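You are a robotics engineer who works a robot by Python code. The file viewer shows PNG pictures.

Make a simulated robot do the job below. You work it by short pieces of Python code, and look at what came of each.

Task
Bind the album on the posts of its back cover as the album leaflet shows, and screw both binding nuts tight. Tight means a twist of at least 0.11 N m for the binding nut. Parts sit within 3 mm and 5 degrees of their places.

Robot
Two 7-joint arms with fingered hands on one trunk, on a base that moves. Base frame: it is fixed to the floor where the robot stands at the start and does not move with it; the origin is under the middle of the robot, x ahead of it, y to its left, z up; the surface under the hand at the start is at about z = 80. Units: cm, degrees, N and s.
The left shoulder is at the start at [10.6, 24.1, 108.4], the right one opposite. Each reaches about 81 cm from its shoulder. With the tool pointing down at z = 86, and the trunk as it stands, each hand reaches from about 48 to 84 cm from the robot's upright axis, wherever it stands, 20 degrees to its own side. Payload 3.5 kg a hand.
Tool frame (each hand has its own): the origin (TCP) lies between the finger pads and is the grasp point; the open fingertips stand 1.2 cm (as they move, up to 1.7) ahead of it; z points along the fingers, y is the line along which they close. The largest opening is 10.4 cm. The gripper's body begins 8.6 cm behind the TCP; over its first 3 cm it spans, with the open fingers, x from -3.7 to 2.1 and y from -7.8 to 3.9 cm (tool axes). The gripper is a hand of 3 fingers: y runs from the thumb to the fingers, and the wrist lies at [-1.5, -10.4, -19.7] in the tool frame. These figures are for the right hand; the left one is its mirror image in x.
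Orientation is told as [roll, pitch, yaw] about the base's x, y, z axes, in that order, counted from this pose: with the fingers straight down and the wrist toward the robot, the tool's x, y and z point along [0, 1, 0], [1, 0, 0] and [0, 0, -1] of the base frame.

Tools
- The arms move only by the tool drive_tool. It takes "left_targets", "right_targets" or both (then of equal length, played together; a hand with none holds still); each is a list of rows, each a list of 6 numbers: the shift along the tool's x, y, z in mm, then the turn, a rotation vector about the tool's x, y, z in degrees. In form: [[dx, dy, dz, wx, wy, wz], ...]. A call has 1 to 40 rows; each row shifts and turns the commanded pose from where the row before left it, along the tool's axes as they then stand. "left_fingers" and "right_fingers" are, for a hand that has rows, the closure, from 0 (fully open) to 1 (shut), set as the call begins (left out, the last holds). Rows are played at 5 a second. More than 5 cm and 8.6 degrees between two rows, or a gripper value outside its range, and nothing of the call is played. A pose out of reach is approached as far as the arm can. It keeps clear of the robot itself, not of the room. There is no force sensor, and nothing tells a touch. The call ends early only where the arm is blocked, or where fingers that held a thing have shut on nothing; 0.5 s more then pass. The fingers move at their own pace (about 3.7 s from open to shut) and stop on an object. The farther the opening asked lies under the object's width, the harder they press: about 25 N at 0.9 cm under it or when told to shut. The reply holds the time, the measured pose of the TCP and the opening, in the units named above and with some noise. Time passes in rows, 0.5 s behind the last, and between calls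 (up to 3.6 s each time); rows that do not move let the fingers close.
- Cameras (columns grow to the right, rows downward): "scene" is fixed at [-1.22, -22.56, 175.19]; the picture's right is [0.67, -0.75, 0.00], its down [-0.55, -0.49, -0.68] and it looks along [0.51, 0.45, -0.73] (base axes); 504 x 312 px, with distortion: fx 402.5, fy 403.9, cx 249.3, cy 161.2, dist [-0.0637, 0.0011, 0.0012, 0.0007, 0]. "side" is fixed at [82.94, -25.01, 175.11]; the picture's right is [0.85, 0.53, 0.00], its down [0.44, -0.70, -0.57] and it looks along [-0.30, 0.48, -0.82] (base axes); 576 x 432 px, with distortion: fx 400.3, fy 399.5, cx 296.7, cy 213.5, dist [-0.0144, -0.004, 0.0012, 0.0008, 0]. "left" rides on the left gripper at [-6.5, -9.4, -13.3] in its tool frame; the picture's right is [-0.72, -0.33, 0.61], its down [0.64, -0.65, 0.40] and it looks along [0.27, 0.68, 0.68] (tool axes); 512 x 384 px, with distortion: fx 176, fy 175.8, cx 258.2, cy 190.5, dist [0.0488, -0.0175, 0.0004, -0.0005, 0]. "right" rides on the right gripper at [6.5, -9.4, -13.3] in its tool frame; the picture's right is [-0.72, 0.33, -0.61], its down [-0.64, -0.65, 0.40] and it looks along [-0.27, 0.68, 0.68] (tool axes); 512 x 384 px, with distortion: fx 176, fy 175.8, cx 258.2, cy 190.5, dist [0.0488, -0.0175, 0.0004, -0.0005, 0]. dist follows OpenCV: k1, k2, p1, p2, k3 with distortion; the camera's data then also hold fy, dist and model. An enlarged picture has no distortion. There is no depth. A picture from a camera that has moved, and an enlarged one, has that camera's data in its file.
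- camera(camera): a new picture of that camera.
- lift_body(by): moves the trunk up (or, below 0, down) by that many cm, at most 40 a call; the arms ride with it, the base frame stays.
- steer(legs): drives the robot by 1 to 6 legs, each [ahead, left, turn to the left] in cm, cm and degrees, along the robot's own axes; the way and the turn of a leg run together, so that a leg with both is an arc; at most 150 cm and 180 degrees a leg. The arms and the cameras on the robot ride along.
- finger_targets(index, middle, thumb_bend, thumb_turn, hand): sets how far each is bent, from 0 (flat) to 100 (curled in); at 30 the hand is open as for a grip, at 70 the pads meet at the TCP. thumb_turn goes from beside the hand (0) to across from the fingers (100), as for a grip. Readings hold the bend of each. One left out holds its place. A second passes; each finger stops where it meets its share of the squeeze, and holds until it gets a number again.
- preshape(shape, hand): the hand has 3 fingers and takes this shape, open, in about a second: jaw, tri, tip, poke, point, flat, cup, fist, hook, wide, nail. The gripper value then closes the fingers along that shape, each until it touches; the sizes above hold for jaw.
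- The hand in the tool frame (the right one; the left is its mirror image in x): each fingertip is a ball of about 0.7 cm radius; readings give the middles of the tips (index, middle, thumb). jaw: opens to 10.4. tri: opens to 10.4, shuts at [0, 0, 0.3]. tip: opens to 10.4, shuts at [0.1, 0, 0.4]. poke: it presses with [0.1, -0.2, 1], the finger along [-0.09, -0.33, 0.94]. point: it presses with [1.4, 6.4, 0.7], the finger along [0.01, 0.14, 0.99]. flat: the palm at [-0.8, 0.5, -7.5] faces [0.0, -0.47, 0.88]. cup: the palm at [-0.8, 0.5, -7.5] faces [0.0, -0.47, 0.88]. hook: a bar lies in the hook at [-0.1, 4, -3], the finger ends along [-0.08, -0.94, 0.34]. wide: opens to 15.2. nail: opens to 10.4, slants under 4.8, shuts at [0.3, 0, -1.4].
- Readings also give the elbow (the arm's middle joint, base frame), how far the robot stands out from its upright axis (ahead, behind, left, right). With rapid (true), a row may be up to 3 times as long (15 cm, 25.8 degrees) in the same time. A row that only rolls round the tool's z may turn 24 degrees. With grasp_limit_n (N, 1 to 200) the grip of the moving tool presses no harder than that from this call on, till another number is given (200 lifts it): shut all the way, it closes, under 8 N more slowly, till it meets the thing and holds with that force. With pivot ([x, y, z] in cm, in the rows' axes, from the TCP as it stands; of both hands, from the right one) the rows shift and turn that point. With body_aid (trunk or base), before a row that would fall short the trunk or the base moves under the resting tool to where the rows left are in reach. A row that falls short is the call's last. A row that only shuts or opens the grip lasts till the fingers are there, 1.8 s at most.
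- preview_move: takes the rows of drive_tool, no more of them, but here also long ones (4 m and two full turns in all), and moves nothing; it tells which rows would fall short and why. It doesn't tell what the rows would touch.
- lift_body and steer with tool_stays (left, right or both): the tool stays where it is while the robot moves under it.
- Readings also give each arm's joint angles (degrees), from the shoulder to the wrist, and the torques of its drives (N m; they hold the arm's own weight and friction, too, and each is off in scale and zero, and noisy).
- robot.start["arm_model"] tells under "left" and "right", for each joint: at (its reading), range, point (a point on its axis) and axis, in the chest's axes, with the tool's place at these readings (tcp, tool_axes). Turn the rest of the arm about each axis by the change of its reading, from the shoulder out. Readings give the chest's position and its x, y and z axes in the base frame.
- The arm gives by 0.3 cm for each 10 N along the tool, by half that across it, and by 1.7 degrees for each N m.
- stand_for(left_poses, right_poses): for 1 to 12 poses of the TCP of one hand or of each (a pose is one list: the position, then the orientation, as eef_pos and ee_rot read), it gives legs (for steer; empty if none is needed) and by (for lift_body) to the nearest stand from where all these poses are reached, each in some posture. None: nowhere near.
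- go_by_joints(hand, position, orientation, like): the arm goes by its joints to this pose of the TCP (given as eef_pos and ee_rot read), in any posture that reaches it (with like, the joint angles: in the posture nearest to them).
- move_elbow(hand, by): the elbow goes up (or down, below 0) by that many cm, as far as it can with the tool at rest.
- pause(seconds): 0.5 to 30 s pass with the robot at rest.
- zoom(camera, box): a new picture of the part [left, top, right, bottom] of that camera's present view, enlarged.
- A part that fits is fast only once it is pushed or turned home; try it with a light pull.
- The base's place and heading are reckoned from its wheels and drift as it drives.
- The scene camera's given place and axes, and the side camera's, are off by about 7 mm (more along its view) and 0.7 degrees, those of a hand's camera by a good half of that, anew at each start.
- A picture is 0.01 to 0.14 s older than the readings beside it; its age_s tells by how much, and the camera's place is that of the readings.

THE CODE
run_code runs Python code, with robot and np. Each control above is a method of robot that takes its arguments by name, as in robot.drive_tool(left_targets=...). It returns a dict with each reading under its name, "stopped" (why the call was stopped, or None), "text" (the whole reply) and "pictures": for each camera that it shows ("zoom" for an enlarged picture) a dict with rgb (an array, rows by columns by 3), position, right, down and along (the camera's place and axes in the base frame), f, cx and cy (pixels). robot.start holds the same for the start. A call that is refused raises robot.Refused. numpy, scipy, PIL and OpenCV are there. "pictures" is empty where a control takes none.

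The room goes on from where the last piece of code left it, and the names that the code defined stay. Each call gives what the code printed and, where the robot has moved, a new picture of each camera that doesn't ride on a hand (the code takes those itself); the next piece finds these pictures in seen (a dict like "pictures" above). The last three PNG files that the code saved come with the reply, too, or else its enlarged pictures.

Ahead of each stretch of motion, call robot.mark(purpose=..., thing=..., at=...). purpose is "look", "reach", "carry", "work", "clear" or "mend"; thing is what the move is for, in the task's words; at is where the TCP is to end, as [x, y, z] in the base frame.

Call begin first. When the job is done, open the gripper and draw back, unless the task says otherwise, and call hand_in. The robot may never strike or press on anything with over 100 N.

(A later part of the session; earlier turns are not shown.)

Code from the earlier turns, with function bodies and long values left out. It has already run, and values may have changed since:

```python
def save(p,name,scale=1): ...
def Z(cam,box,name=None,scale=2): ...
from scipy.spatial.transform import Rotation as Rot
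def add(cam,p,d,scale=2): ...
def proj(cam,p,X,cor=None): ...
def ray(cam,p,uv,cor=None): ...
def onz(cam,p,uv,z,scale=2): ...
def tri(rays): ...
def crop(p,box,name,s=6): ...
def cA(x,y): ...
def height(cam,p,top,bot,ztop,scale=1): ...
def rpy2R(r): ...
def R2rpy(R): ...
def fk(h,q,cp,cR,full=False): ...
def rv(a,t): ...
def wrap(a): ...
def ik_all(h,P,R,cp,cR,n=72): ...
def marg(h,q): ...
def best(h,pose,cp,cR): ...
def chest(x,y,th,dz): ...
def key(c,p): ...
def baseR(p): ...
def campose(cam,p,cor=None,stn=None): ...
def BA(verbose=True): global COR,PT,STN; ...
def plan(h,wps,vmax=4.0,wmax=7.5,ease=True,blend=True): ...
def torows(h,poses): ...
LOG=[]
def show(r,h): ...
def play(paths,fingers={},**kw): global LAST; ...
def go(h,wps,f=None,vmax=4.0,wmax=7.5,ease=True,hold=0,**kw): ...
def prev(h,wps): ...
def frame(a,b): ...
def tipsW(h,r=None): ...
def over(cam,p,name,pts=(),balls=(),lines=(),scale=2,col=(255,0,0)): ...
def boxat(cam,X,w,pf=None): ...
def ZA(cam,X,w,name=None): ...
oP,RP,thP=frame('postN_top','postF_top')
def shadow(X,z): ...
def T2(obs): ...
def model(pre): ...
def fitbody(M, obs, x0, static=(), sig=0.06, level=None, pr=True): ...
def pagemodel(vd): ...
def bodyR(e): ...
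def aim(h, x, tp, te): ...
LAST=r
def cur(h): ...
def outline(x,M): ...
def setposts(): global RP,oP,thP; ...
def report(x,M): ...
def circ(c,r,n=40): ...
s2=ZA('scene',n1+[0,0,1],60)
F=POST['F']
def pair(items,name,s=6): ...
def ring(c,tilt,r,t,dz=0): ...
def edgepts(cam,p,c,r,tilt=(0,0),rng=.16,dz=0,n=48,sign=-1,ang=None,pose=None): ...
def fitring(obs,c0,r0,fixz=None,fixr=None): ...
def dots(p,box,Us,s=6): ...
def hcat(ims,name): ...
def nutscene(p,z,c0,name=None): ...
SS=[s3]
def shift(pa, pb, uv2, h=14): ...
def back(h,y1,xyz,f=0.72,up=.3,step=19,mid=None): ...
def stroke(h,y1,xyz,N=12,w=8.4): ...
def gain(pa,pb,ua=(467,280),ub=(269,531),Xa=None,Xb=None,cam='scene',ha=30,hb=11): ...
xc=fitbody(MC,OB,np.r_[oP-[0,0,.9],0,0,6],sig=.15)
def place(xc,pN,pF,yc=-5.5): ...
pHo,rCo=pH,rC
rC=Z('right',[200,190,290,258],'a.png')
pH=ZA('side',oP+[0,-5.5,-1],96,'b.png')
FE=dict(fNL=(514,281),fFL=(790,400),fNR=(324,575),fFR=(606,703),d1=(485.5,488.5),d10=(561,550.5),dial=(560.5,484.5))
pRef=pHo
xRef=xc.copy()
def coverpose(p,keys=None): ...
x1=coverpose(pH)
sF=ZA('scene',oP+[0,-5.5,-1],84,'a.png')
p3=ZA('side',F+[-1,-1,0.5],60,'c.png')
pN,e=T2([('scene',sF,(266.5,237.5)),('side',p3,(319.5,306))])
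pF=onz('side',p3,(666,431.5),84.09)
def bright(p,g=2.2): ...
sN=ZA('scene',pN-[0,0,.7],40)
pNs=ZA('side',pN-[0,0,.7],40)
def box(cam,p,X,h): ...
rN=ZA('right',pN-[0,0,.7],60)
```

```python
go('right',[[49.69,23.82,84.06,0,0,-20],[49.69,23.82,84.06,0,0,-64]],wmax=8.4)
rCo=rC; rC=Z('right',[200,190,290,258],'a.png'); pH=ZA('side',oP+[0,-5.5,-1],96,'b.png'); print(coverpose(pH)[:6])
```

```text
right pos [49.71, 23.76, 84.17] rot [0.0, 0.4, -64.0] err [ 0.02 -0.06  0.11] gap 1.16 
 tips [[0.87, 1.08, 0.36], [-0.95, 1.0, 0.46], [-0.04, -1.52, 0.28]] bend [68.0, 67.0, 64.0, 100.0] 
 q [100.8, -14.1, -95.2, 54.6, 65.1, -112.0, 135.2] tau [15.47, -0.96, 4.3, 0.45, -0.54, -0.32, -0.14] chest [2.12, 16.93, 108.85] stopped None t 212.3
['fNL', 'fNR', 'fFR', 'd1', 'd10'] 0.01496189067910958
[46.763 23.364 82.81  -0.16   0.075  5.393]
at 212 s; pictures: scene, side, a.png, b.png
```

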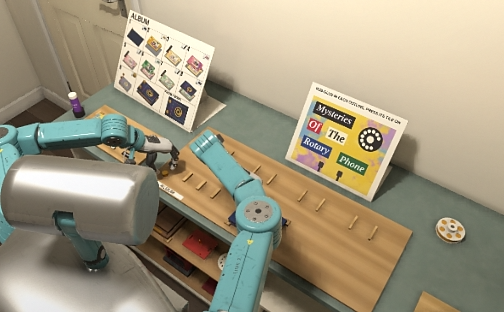

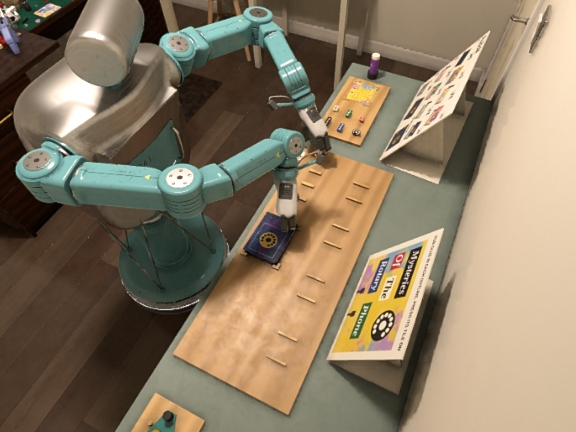

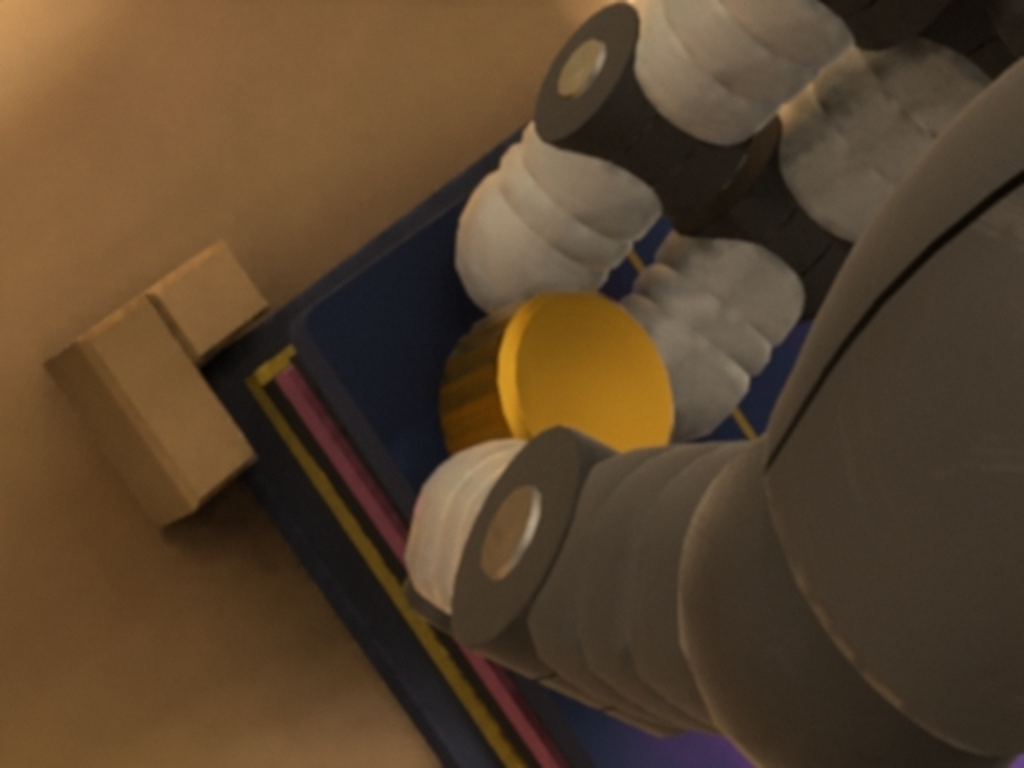

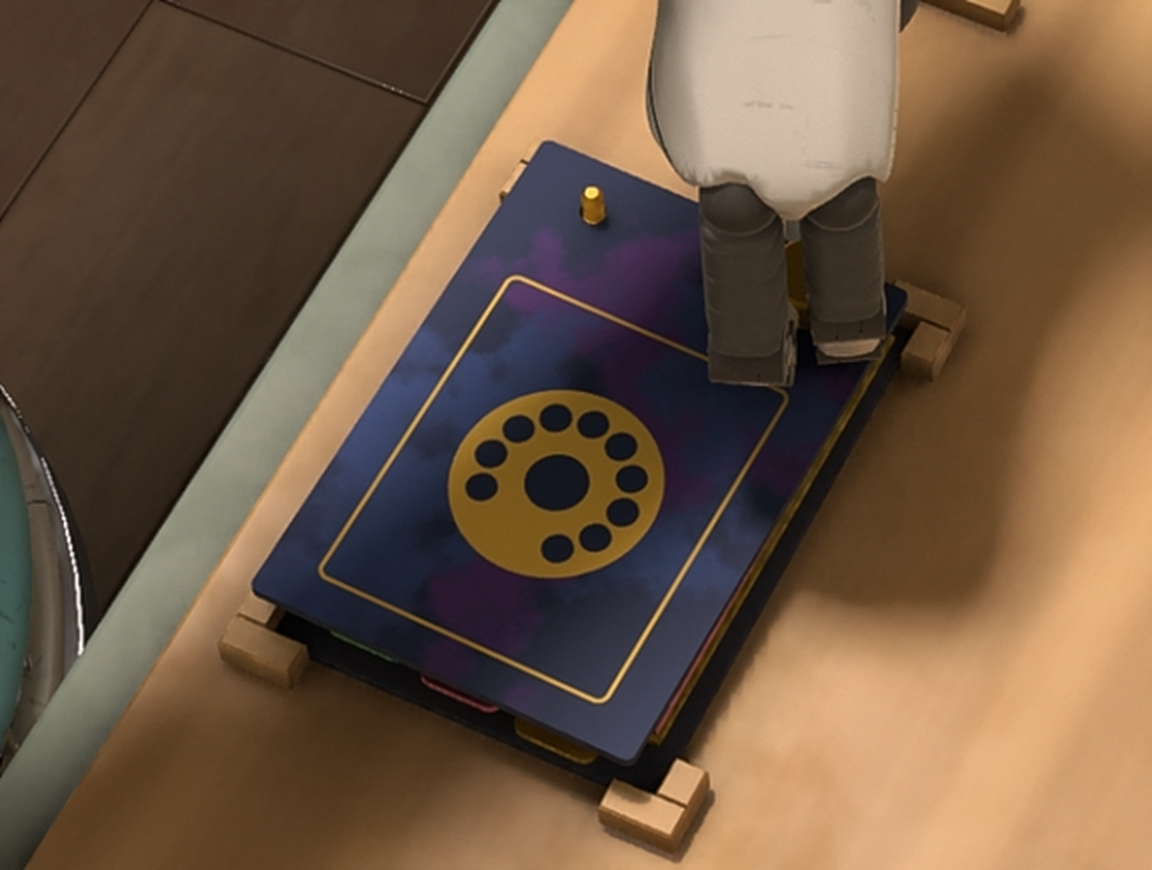

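```python
back('right',115,[49.72,23.82,84.1],mid=(49.72,23.84),up=.3)
r3=Z('right',[200,190,290,258],'b.png'); s3=ZA('scene',F+[0,-1,0.5],60); SS.append(s3)
gain(SS[-2],SS[-1]); gain(SS[0],SS[-1])
pair([(s,[190,105,280,205]) for s in SS[-3:]]+[(s2,[201,138,291,238])],'a.png',4)
```

```text
right pos [49.68, 23.77, 84.21] rot [0.2, -0.4, 115.3] err [-0.04 -0.05  0.11] gap 2.91 
 tips [[0.87, 2.22, 0.37], [-0.93, 2.23, 0.38], [0.02, -2.27, 0.33]] bend [59.0, 59.0, 59.0, 100.0] 
 q [95.7, 9.5, -83.8, 56.7, 114.9, -73.5, -67.5] tau [17.08, -1.26, 5.23, 1.34, 0.47, 0.37, -0.06] chest [2.08, 16.92, 108.9] stopped None t 216.3
album shift [-0.055 -0.002] twist 0.04 dz -0.034 match 0.992 0.993
album shift [-0.077 -0.082] twist -0.15 dz -0.269 match 0.978 0.99
at 216 s; pictures: scene, side, b.png, a.png
```

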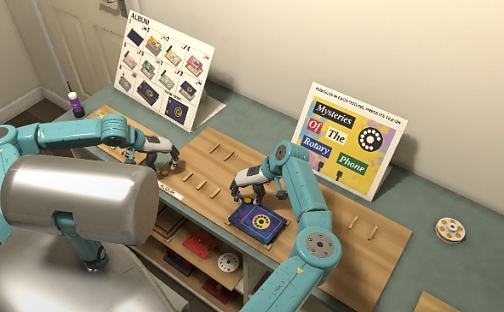

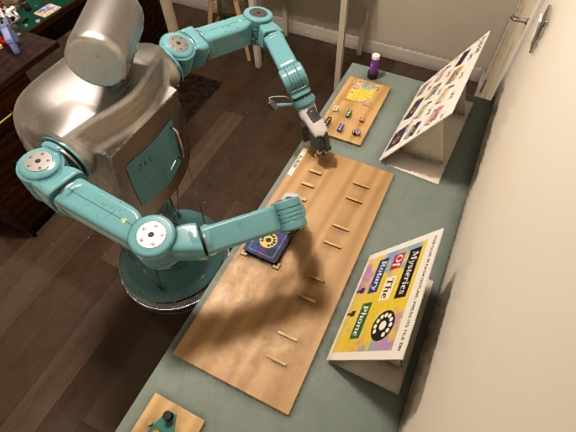

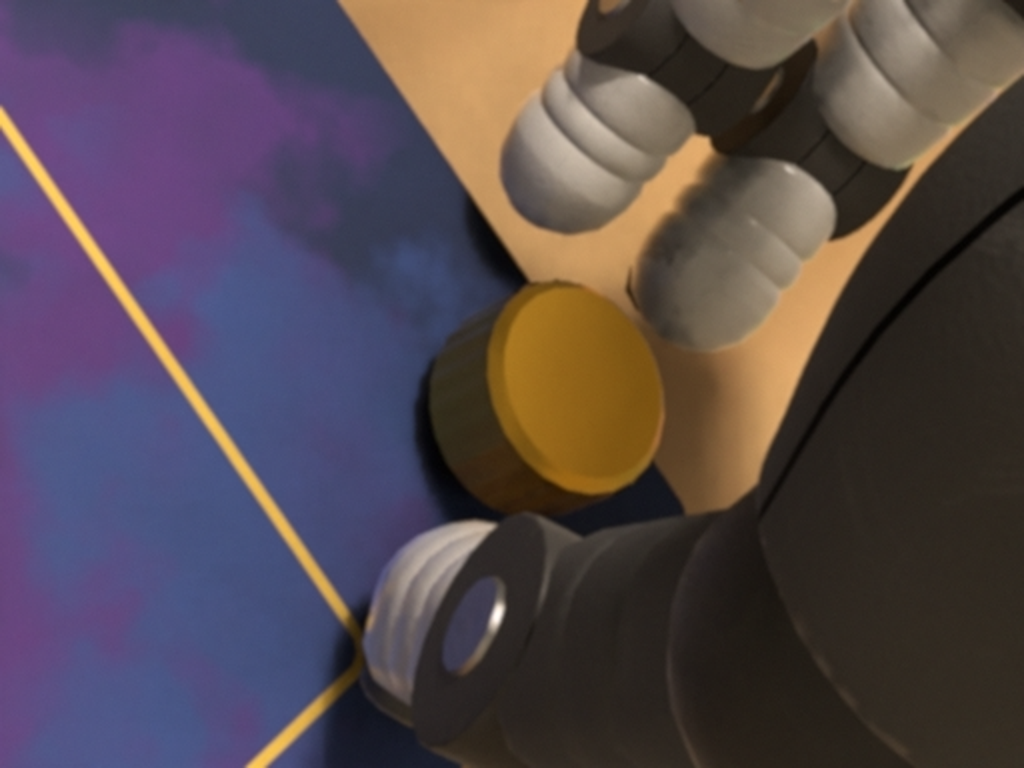

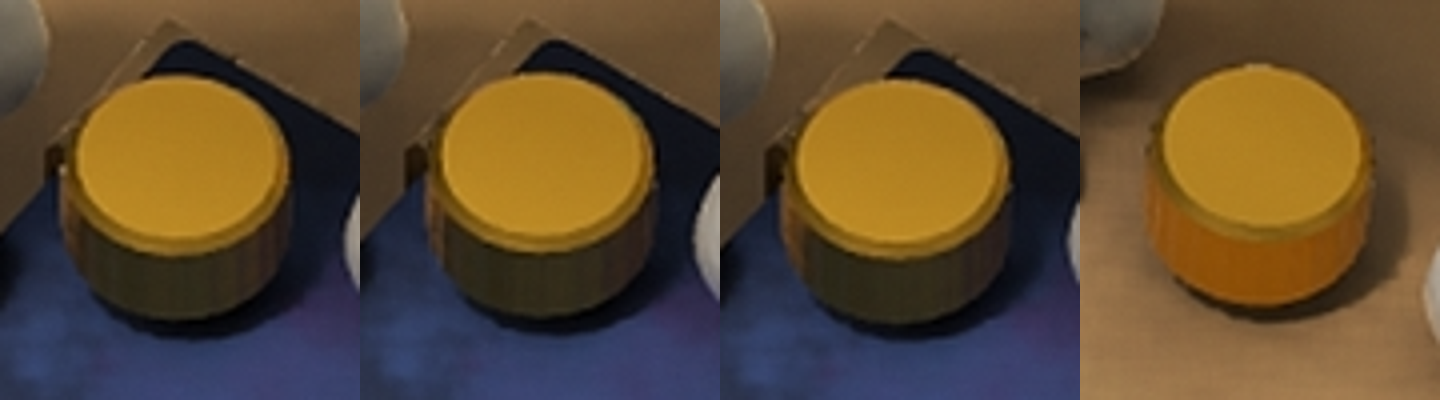

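```python
stroke('right',35,[49.69,23.82,84.08])
rC=Z('right',[200,190,290,258],'a.png'); pH=ZA('side',oP+[0,-5.5,-1],96,'b.png'); print(coverpose(pH)[:6])
```

```text
right pos [49.71, 23.75, 84.15] rot [0.2, -0.2, 35.2] err [ 0.02 -0.07  0.07] gap 1.06 
 tips [[0.83, 1.19, 0.43], [-0.92, 1.12, 0.38], [-0.01, -1.45, 0.25]] bend [66.0, 67.0, 64.0, 100.0] 
 q [105.3, 19.0, -100.5, 97.6, 57.3, -58.1, 61.8] tau [14.81, -0.64, 6.68, 0.08, -0.56, 0.29, -0.09] chest [2.12, 17.1, 109.06] stopped None t 219.8
['fNL', 'fFL', 'fNR', 'fFR', 'd1', 'd10'] 0.010673803772193402
[46.816 23.392 82.81  -0.16   0.075  5.272]
at 220 s; pictures: scene, side, a.png, b.png
```

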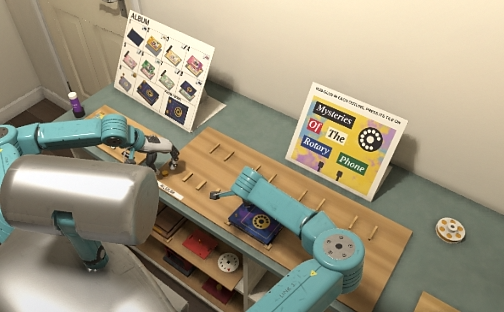

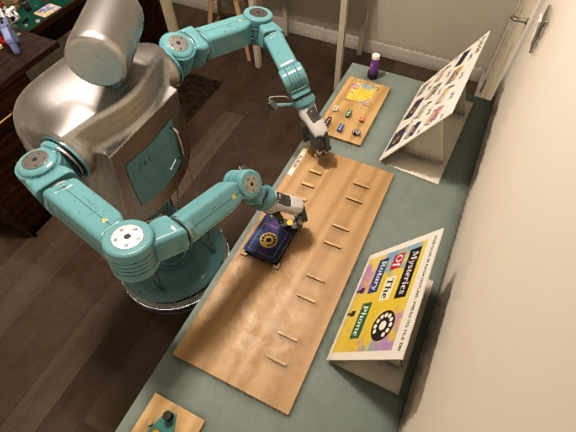

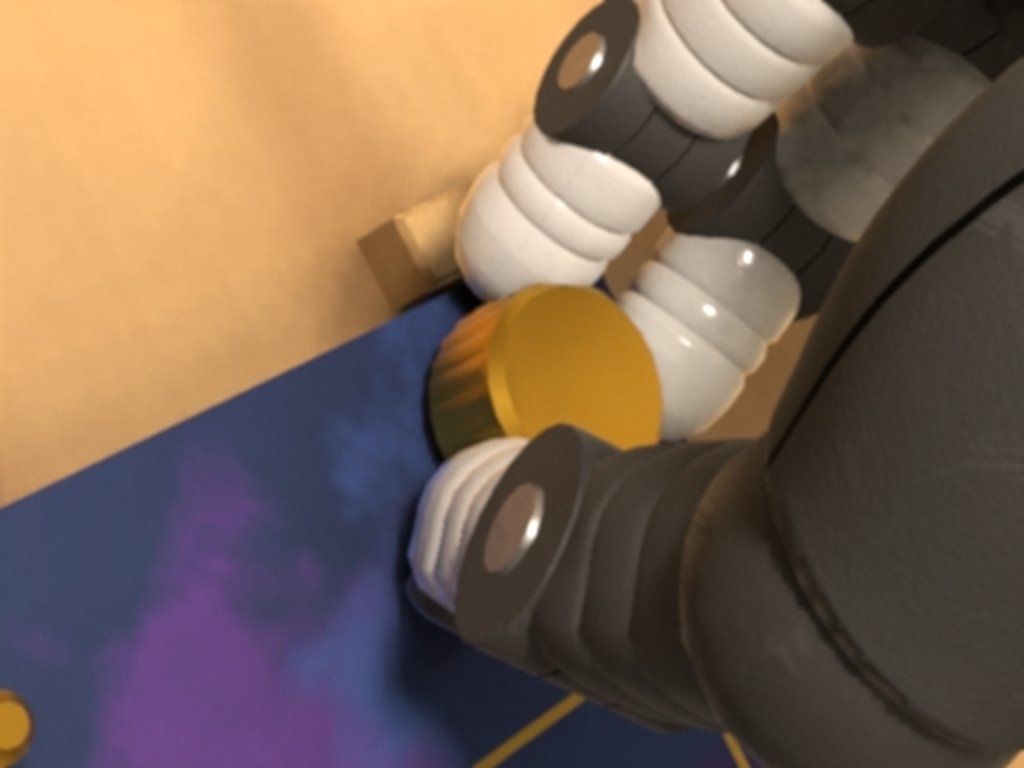

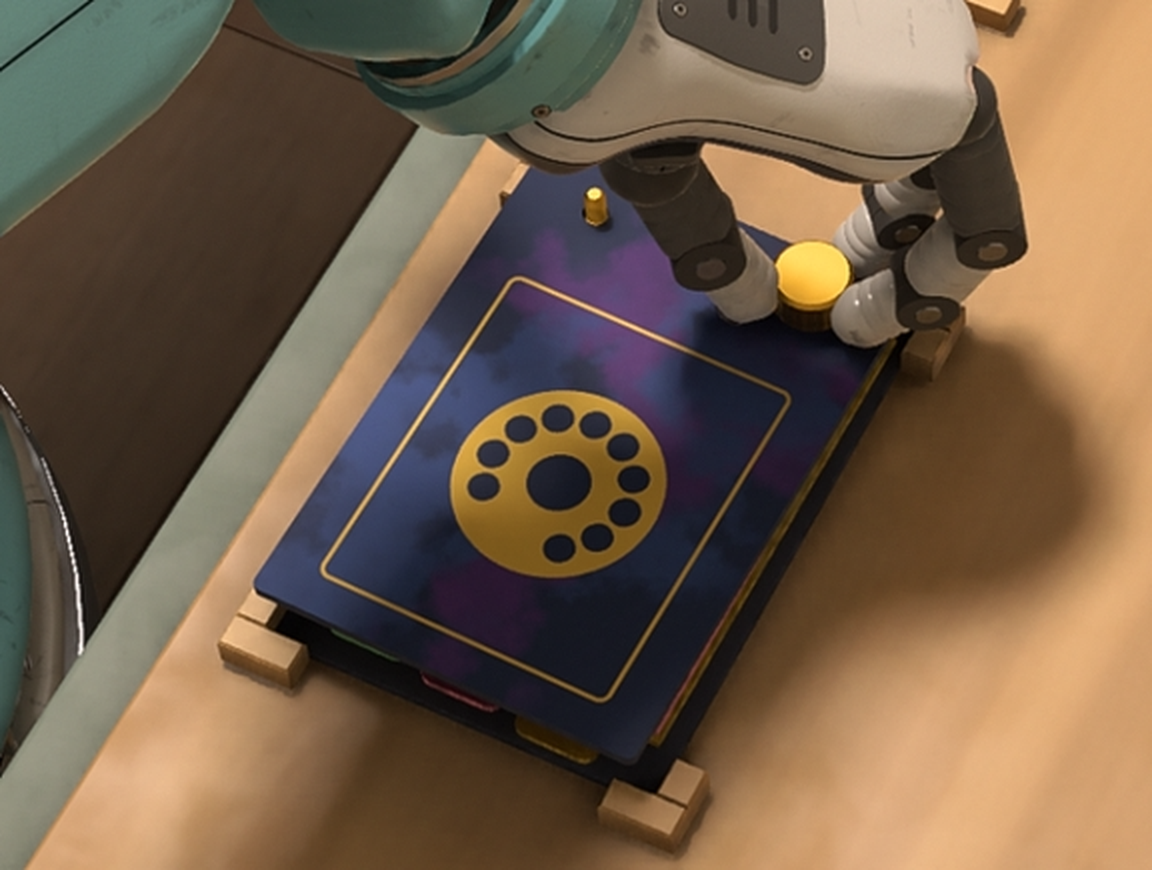

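```python
def fkaxes(h,q):
    m=robot.start['arm_model'][h]; Rr=np.eye(3); t=np.zeros(3); A=[];P=[]
    for p_,a_,q0,qi in zip(m['point'],m['axis'],m['at'],q):
        pw=Rr@np.array(p_)+t; aw=Rr@np.array(a_); A.append(aw); P.append(pw)
        Q=Rot.from_rotvec(aw*np.radians(qi-q0)).as_matrix(); Rr=Q@Rr; t=Q@(t-pw)+pw
    return np.array(A),np.array(P),Rr@np.array(m['tcp'])+t,Rr@np.array(m['tool_axes']).T
def twist(h,r,tau=None):
    A,P,tcp,Rt=fkaxes(h,r[h+'_joint angles']); tau=np.array(r[h+'_joint torques']) if tau is None else tau
    Jv=np.cross(A,(tcp-P)/100)[4:]; w=np.linalg.svd(Jv.T)[2][-1]; w=w/(w@A[4:]@Rt[:,2])
    return float(w@tau[4:]),w
for l in LOG[-30:]:
    if l[0]=='right': t_,w=twist('right',l[2]); print(round(l[1][5]),l[2]['right_finger_gap'],round(t_,3),w)
rr=[robot.camera(camera='right') for i in range(3)]; print([r_.get('right_joint torques') for r_ in rr],[r_.get('clock') for r_ in rr])
```

```text
7 9.23 -0.133 [ 0.092 -0.172  1.104]
6 9.16 -0.183 [ 0.092 -0.172  1.103]
6 9.85 -0.239 [ 0.085 -0.175  1.107]
100 3.38 -0.108 [-0.151  0.132  1.167]
100 3.38 -0.237 [-0.149  0.136  1.169]
100 1.2 -0.169 [-0.149  0.136  1.169]
100 1.01 -0.259 [-0.204  0.075  1.214]
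100 0.77 -0.182 [-0.204  0.076  1.215]
100 0.82 -0.214 [-0.205  0.078  1.219]
-65 1.0 -0.129 [ 0.196 -0.071  1.193]
105 2.82 -0.225 [-0.184  0.099  1.193]
105 0.81 -0.123 [-0.184  0.099  1.193]
-65 0.9 -0.164 [ 0.197 -0.074  1.196]
105 2.75 -0.109 [-0.183  0.101  1.193]
-75 0.78 -0.135 [ 0.202 -0.06   1.199]
-75 0.78 -0.193 [ 0.204 -0.057  1.201]
115 2.72 -0.121 [-0.146  0.135  1.16 ]
-70 1.07 -0.202 [ 0.202 -0.065  1.202]
115 2.97 -0.086 [-0.147  0.135  1.159]
-64 1.3 -0.178 [ 0.196 -0.073  1.192]
115 3.01 -0.117 [-0.147  0.134  1.159]
-64 1.11 -0.155 [ 0.196 -0.072  1.193]
115 2.91 -0.087 [-0.146  0.135  1.158]
-64 1.09 -0.144 [ 0.196 -0.074  1.194]
115 2.88 -0.207 [-0.147  0.135  1.159]
45 1.15 -0.114 [-0.077 -0.186  1.167]
-10 1.15 -0.086 [ 0.121 -0.152  1.111]
-64 1.16 -0.249 [ 0.195 -0.072  1.19 ]
115 2.91 -0.087 [-0.145  0.136  1.158]
35 1.06 -0.146 [-0.02  -0.194  1.128]
[None, None, None] [None, None, None]
at 220 s; pictures: none, as the robot has not moved
```

```python
go('right',[[49.69,23.82,84.04,0,0,20],[49.69,23.82,84.03,0,0,-64]],wmax=8.4); print(twist('right',LAST)[0])
rCo=rC; rC=Z('right',[200,190,290,258],'a.png'); pH=ZA('side',oP+[0,-5.5,-1],96,'b.png'); print(coverpose(pH)[:6])
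```

```text
right pos [49.69, 23.77, 84.21] rot [-0.3, 0.2, -64.0] err [ 0.   -0.05  0.18] gap 1.03 
 tips [[0.87, 1.02, 0.27], [-0.87, 1.02, 0.45], [0.08, -1.36, 0.31]] bend [68.0, 68.0, 65.0, 100.0] 
 q [99.7, -14.0, -93.3, 54.6, 62.8, -113.2, 134.5] tau [15.09, -1.21, 4.22, -0.08, -0.39, -0.56, 0.03] chest [2.19, 17.11, 108.89] stopped None t 222.9
0.0009326133683704283
['fNL', 'fNR', 'fFR', 'd1', 'd10'] 0.031516622197482747
[46.81  23.431 82.81  -0.16   0.075  5.585]
at 223 s; pictures: scene, side, a.png, b.png
```

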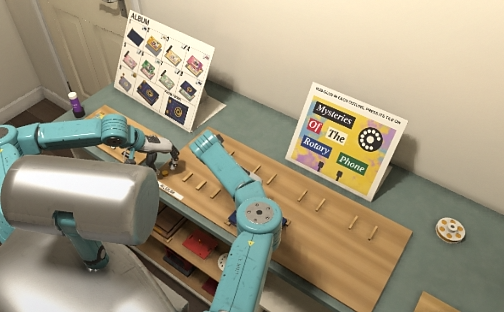

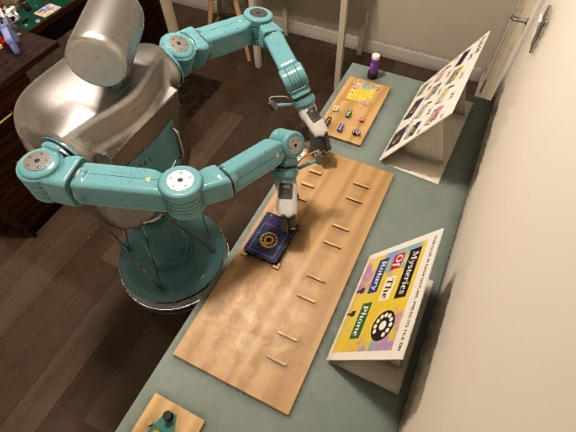

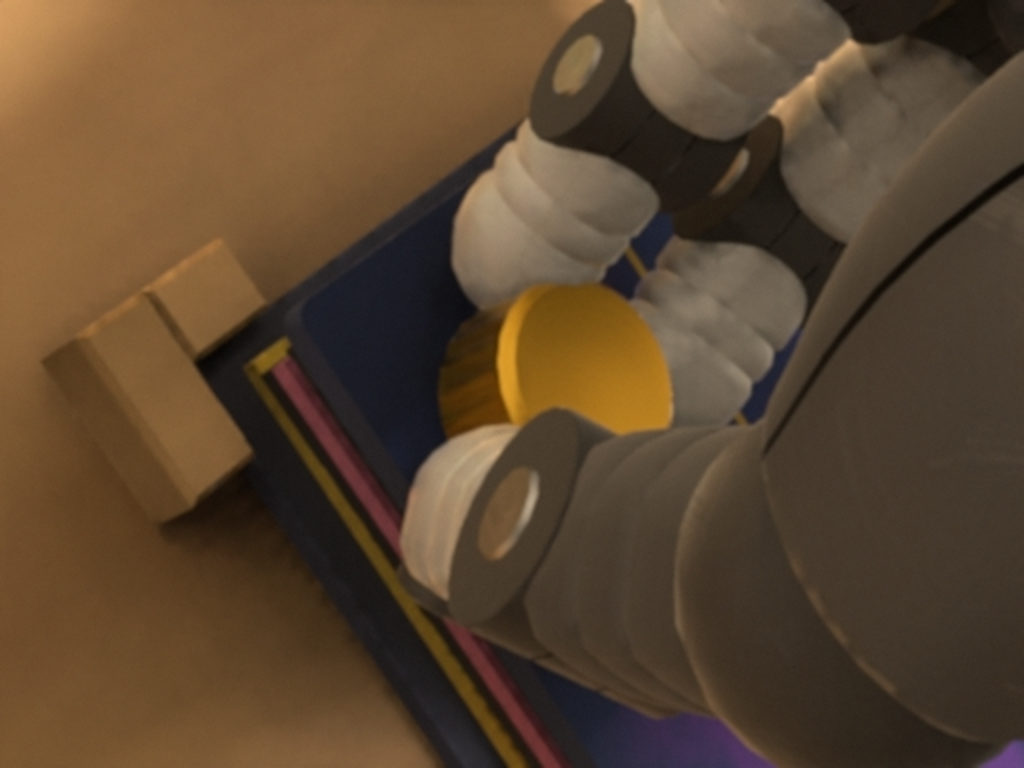

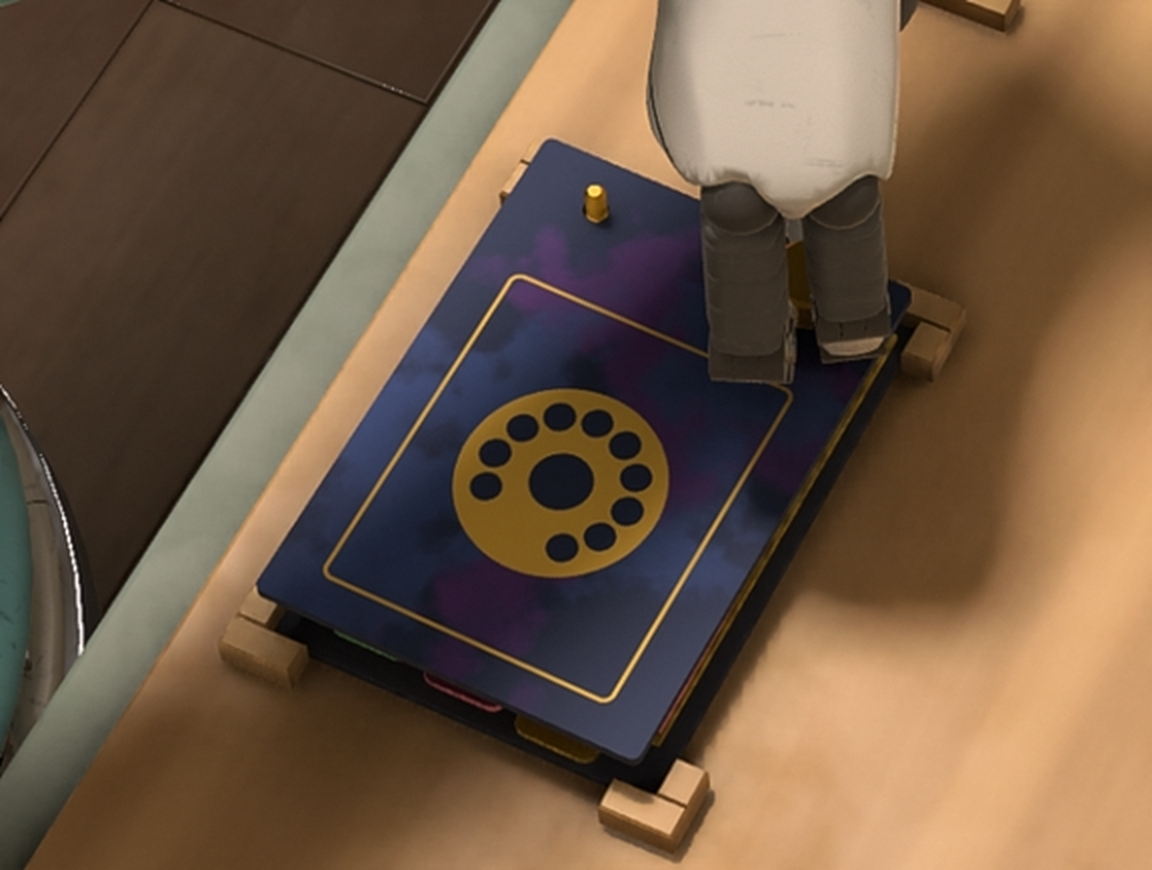

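```python
def tw_avg(h,n=3):
    L=[robot.pause(seconds=.5) for i in range(n)]
    for r in L: print(r[h+'_joint torques'],round(twist(h,r)[0],3),r[h+'_eef_pos'],r[h+'_ee_rot'])
    print('mean',np.mean([twist(h,r)[0] for r in L]))
tw_avg('right')
```

```text
[15.39, -0.62, 4.23, 0.74, -0.29, -0.43, -0.06] -0.097 [49.68, 23.77, 84.19] [-0.2, 0.3, -63.7]
[15.31, -1.21, 4.33, -0.08, -0.34, -0.53, -0.06] -0.099 [49.68, 23.77, 84.2] [-0.2, 0.3, -63.7]
[15.31, -1.14, 4.28, 0.25, -0.32, -0.49, -0.07] -0.11 [49.68, 23.77, 84.2] [-0.2, 0.3, -63.7]
mean -0.10179758223472042
at 224 s; pictures: scene, side
```

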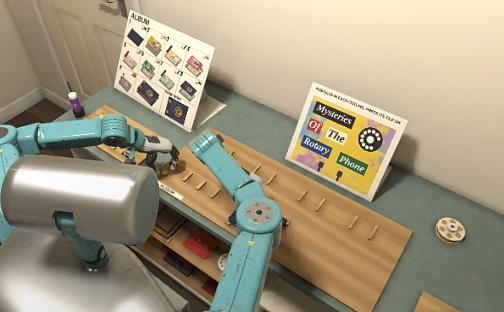

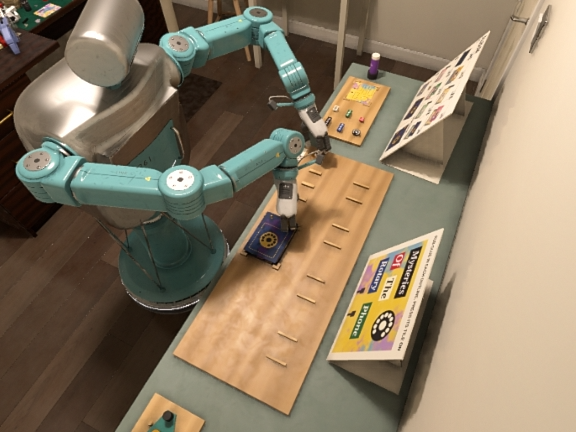

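```python
back('right',115,[49.72,23.82,84.1],mid=(49.72,23.84),up=.3)
r3=Z('right',[200,190,290,258],'b.png'); s3=ZA('scene',F+[0,-1,0.5],60); SS.append(s3)
gain(SS[-2],SS[-1]); gain(SS[0],SS[-1]); gain(SS[-3],SS[-1])
pair([(s,[190,105,280,205]) for s in SS[-4:]],'a.png',4)
```

```text
right pos [49.65, 23.77, 84.14] rot [0.2, -0.2, 115.2] err [-0.07 -0.05  0.04] gap 2.84 
 tips [[0.97, 2.13, 0.4], [-0.92, 2.18, 0.38], [0.01, -2.35, 0.29]] bend [59.0, 59.0, 59.0, 100.0] 
 q [95.9, 9.5, -84.3, 56.9, 115.0, -73.2, -67.3] tau [17.26, -1.08, 5.1, 0.99, 0.44, 0.21, -0.06] chest [2.0, 16.95, 108.96] stopped None t 228.3
album shift [0.076 0.036] twist -0.28 dz -0.021 match 0.994 0.995
album shift [-0.001 -0.046] twist -0.44 dz -0.29 match 0.978 0.993
album shift [0.021 0.034] twist -0.26 dz -0.056 match 0.998 0.995
at 228 s; pictures: scene, side, b.png, a.png
```

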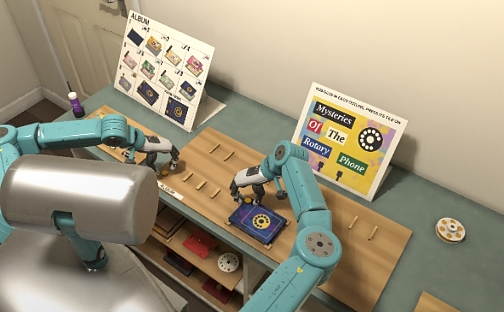

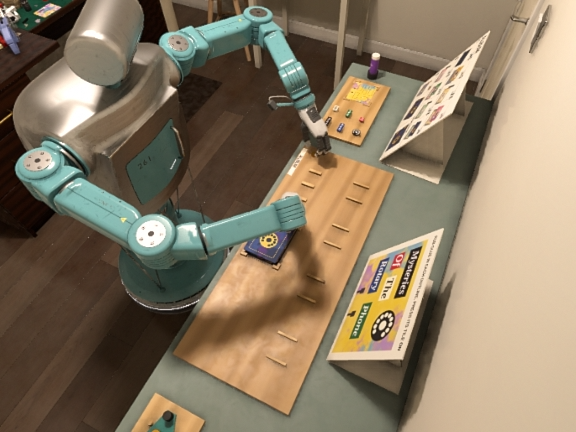

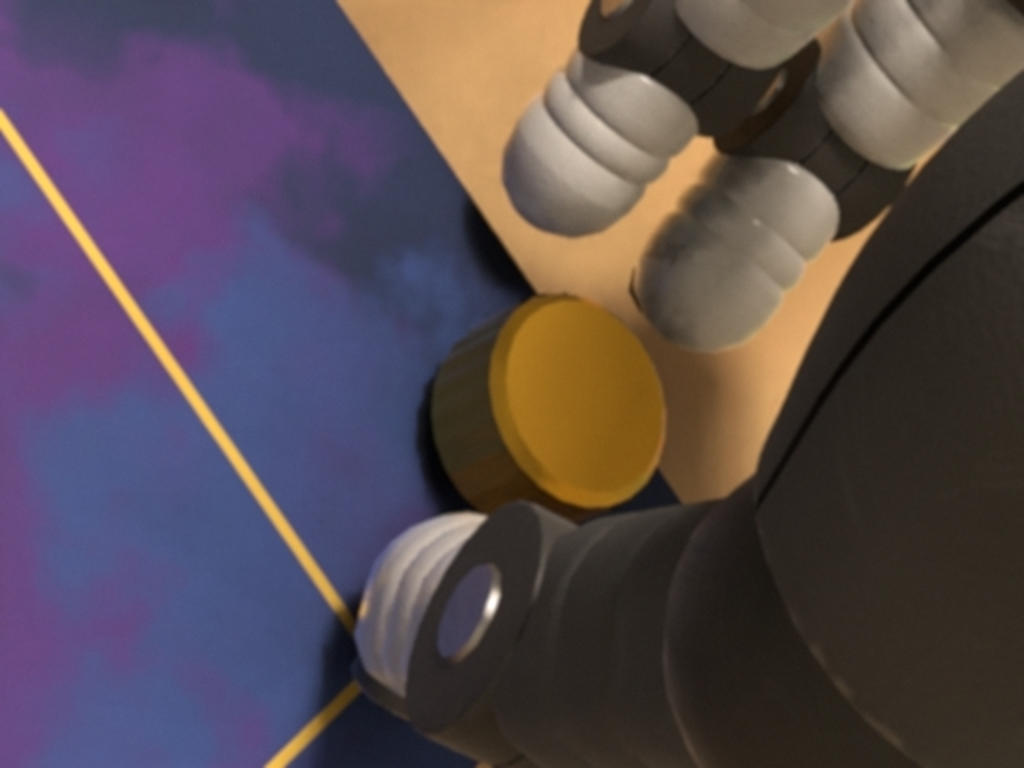

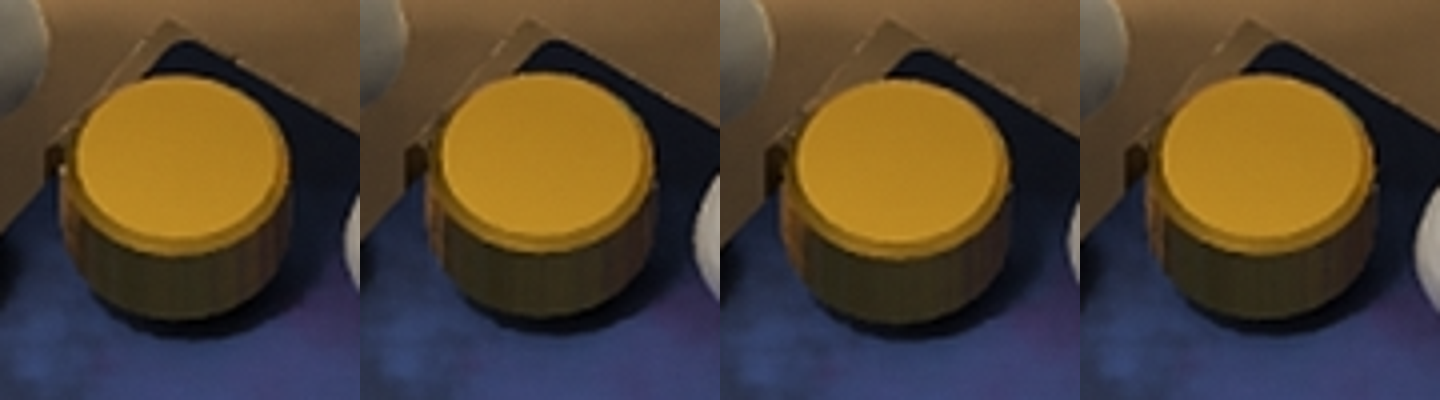

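```python
stroke('right',70,[49.69,23.80,84.02],N=20,w=5); print(twist('right',LAST)[0])
rC=Z('right',[200,190,290,258],'a.png'); pH=ZA('side',oP+[0,-5.5,-1],96,'b.png'); print(coverpose(pH)[:6]); s3=ZA('scene',F+[0,-1,0.5],60,'c.png')
tw_avg('right',2)
```

```text
right pos [49.52, 23.78, 84.12] rot [0.3, 0.0, 70.6] err [-0.17 -0.02  0.1 ] gap 0.86 
 tips [[0.9, 0.87, 0.38], [-0.97, 1.32, 0.45], [-0.29, -1.15, 0.29]] bend [69.0, 66.0, 66.0, 100.0] 
 q [102.8, 21.7, -97.0, 87.5, 88.2, -45.6, 2.3] tau [17.25, 1.12, 6.79, -1.03, -0.61, 1.16, -0.05] chest [2.07, 17.1, 108.9] stopped None t 231.9
-0.011400530492112882
['fNL', 'fFL', 'fNR', 'fFR', 'd1', 'd10'] 0.03458041825864644
[46.87  23.528 82.81  -0.16   0.075  5.739]
[16.79, 0.76, 7.13, -1.34, -0.56, 1.06, -0.09] -0.067 [49.52, 23.78, 84.12] [0.3, 0.0, 70.6]
[16.72, 0.3, 7.1, -1.35, -0.53, 1.05, -0.09] -0.073 [49.52, 23.78, 84.12] [0.3, 0.0, 70.6]
mean -0.07000898098636585
at 233 s; pictures: scene, side, a.png, b.png, c.png
```

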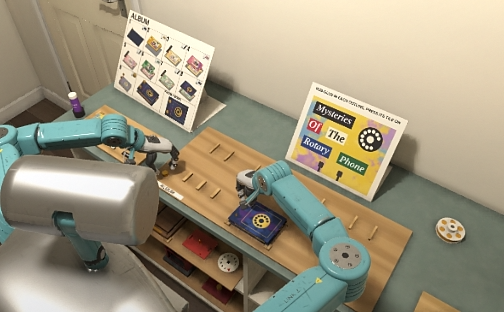

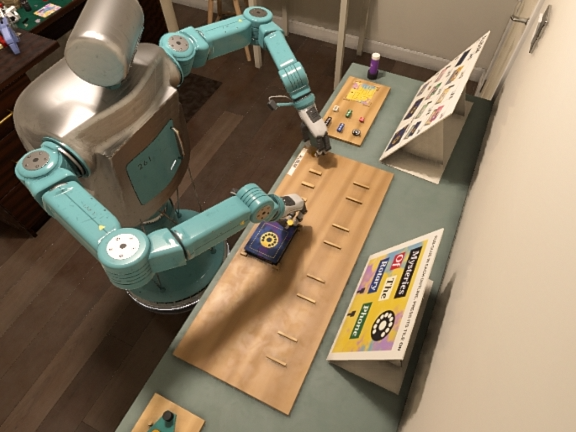

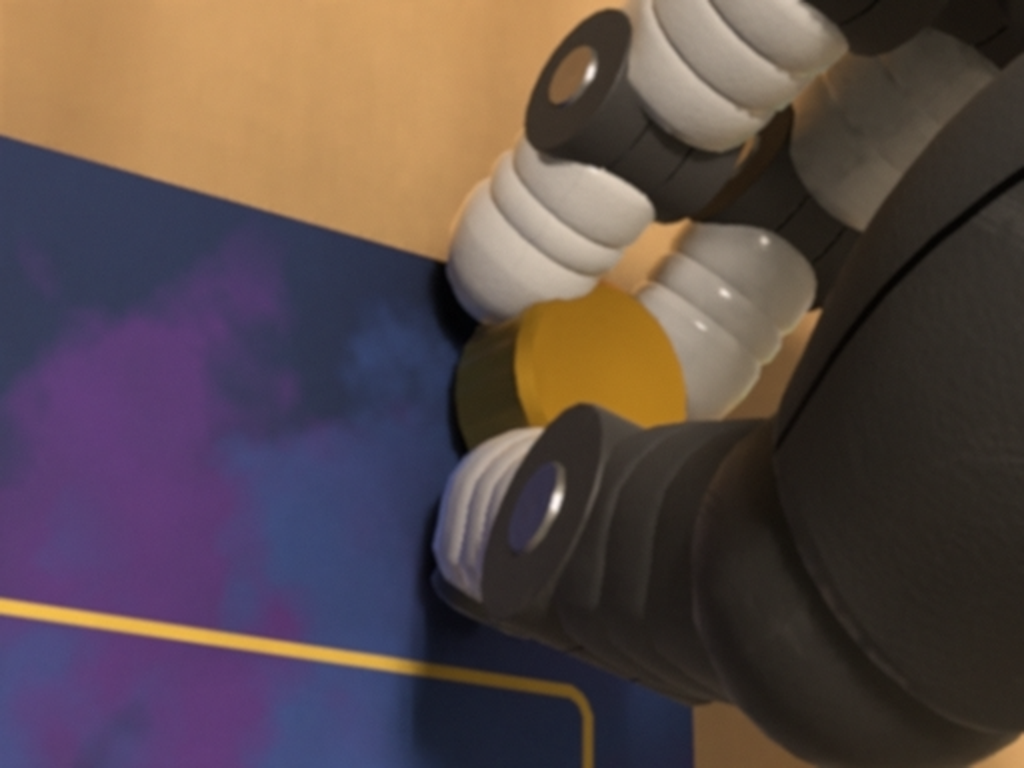

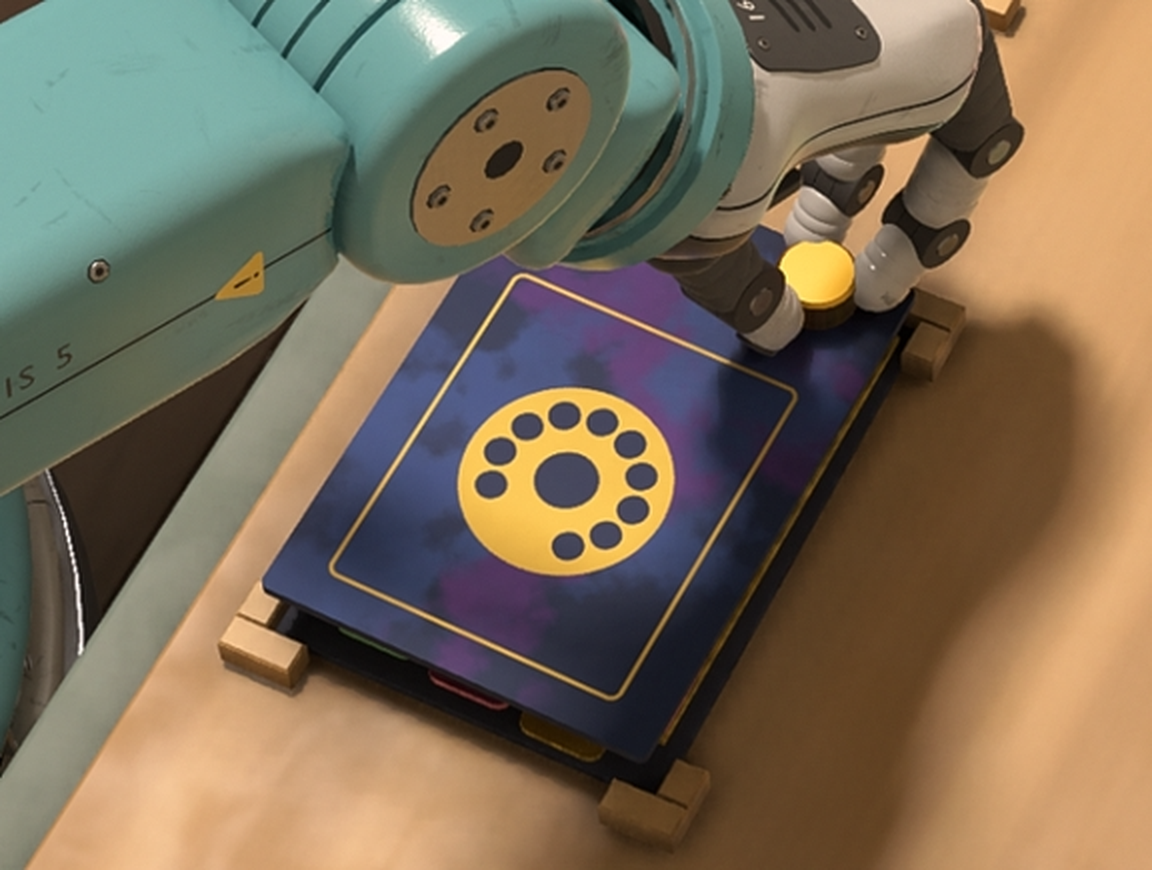

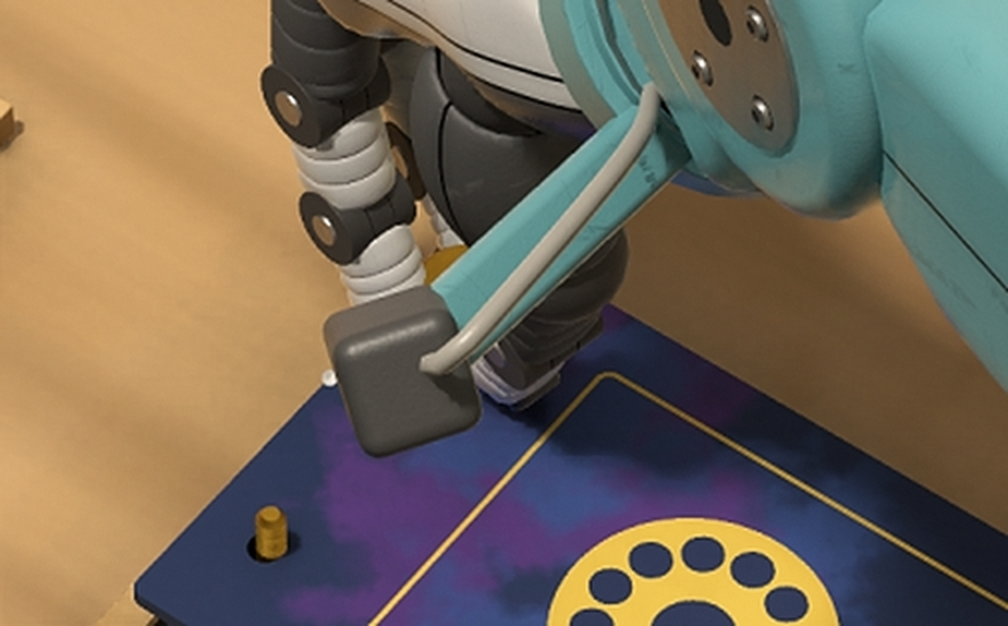

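```python
import matplotlib; print(matplotlib.__version__)
```

```text
Traceback (most recent call last):
  File "code141", line 1, in <module>
    import matplotlib; print(matplotlib.__version__)
    ^^^^^^^^^^^^^^^^^
ModuleNotFoundError: No module named 'matplotlib'
at 233 s; pictures: none, as the robot has not moved
```

```python
def avgZ(cam,bx,n=4):
    ps=[Z(cam,bx) for i in range(n)]; q=dict(ps[0]); q['f32']=np.mean([p['rgb'].astype(float) for p in ps],0); q['rgb']=q['f32'].round().astype(np.uint8); return q
bxS=boxat('side',F+[0,0,-.2],48); bxH=[226,206,274,242]
kS=avgZ('side',bxS); kH=avgZ('right',bxH)
pair([(bright(kS,2.5),[230,160,350,280])],'a.png',7); pair([(bright(kH,2.5),[100,60,420,340])],'b.png',3)
```

```text
at 233 s; pictures: a.png, b.png
```

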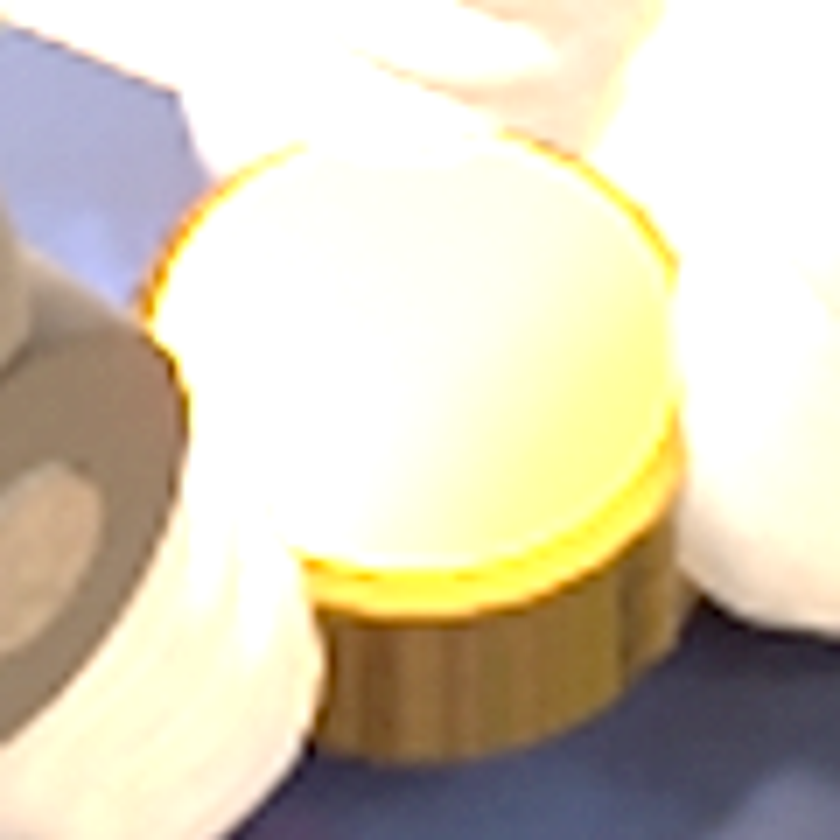

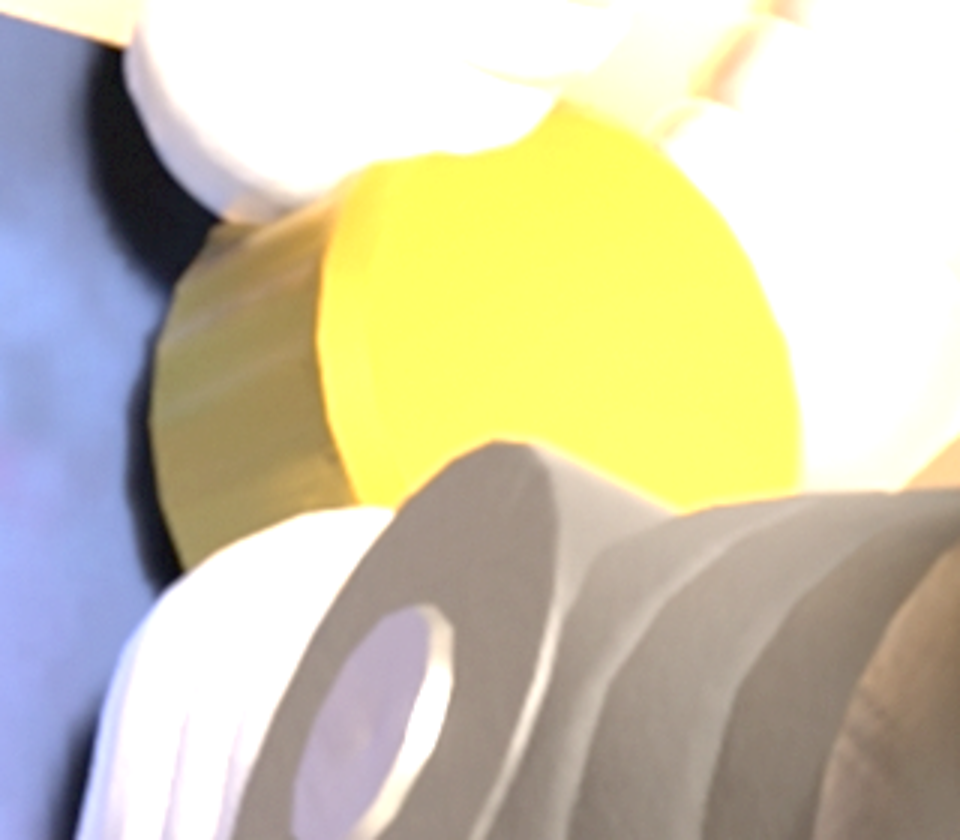

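```python
go('right',[[49.62,23.82,84.0,0,0,30]],wmax=7,ease=False); print(twist('right',LAST)[0])
rC=Z('right',[200,190,290,258],'a.png'); pH=ZA('side',oP+[0,-5.5,-1],96,'b.png'); print(coverpose(pH)[:6])
kS2=avgZ('side',bxS); kH2=avgZ('right',bxH)
pair([(bright(kH,2.),[120,60,400,300]),(bright(kH2,2.),[120,60,400,300])],'c.png',3)
```

```text
right pos [49.84, 24.38, 84.38] rot [0.7, -0.5, 30.2] err [0.22 0.56 0.38] gap 0.42 
 tips [[0.9, 0.87, 0.38], [-0.84, 0.98, 0.29], [0.82, 0.11, -0.11]] bend [68.0, 69.0, 72.0, 99.0] 
 q [106.5, 17.4, -101.5, 97.7, 56.1, -60.4, 68.9] tau [13.38, 2.0, 3.85, -0.23, 0.18, -1.44, -0.38] chest [2.2, 16.99, 108.97] stopped None t 234.5
-0.14157033024610222
['fNL', 'fFL', 'fNR', 'fFR', 'd1', 'd10'] 0.09656482449890547
[46.64  23.125 82.81  -0.16   0.075  6.476]
at 235 s; pictures: scene, side, a.png, b.png, c.png
```

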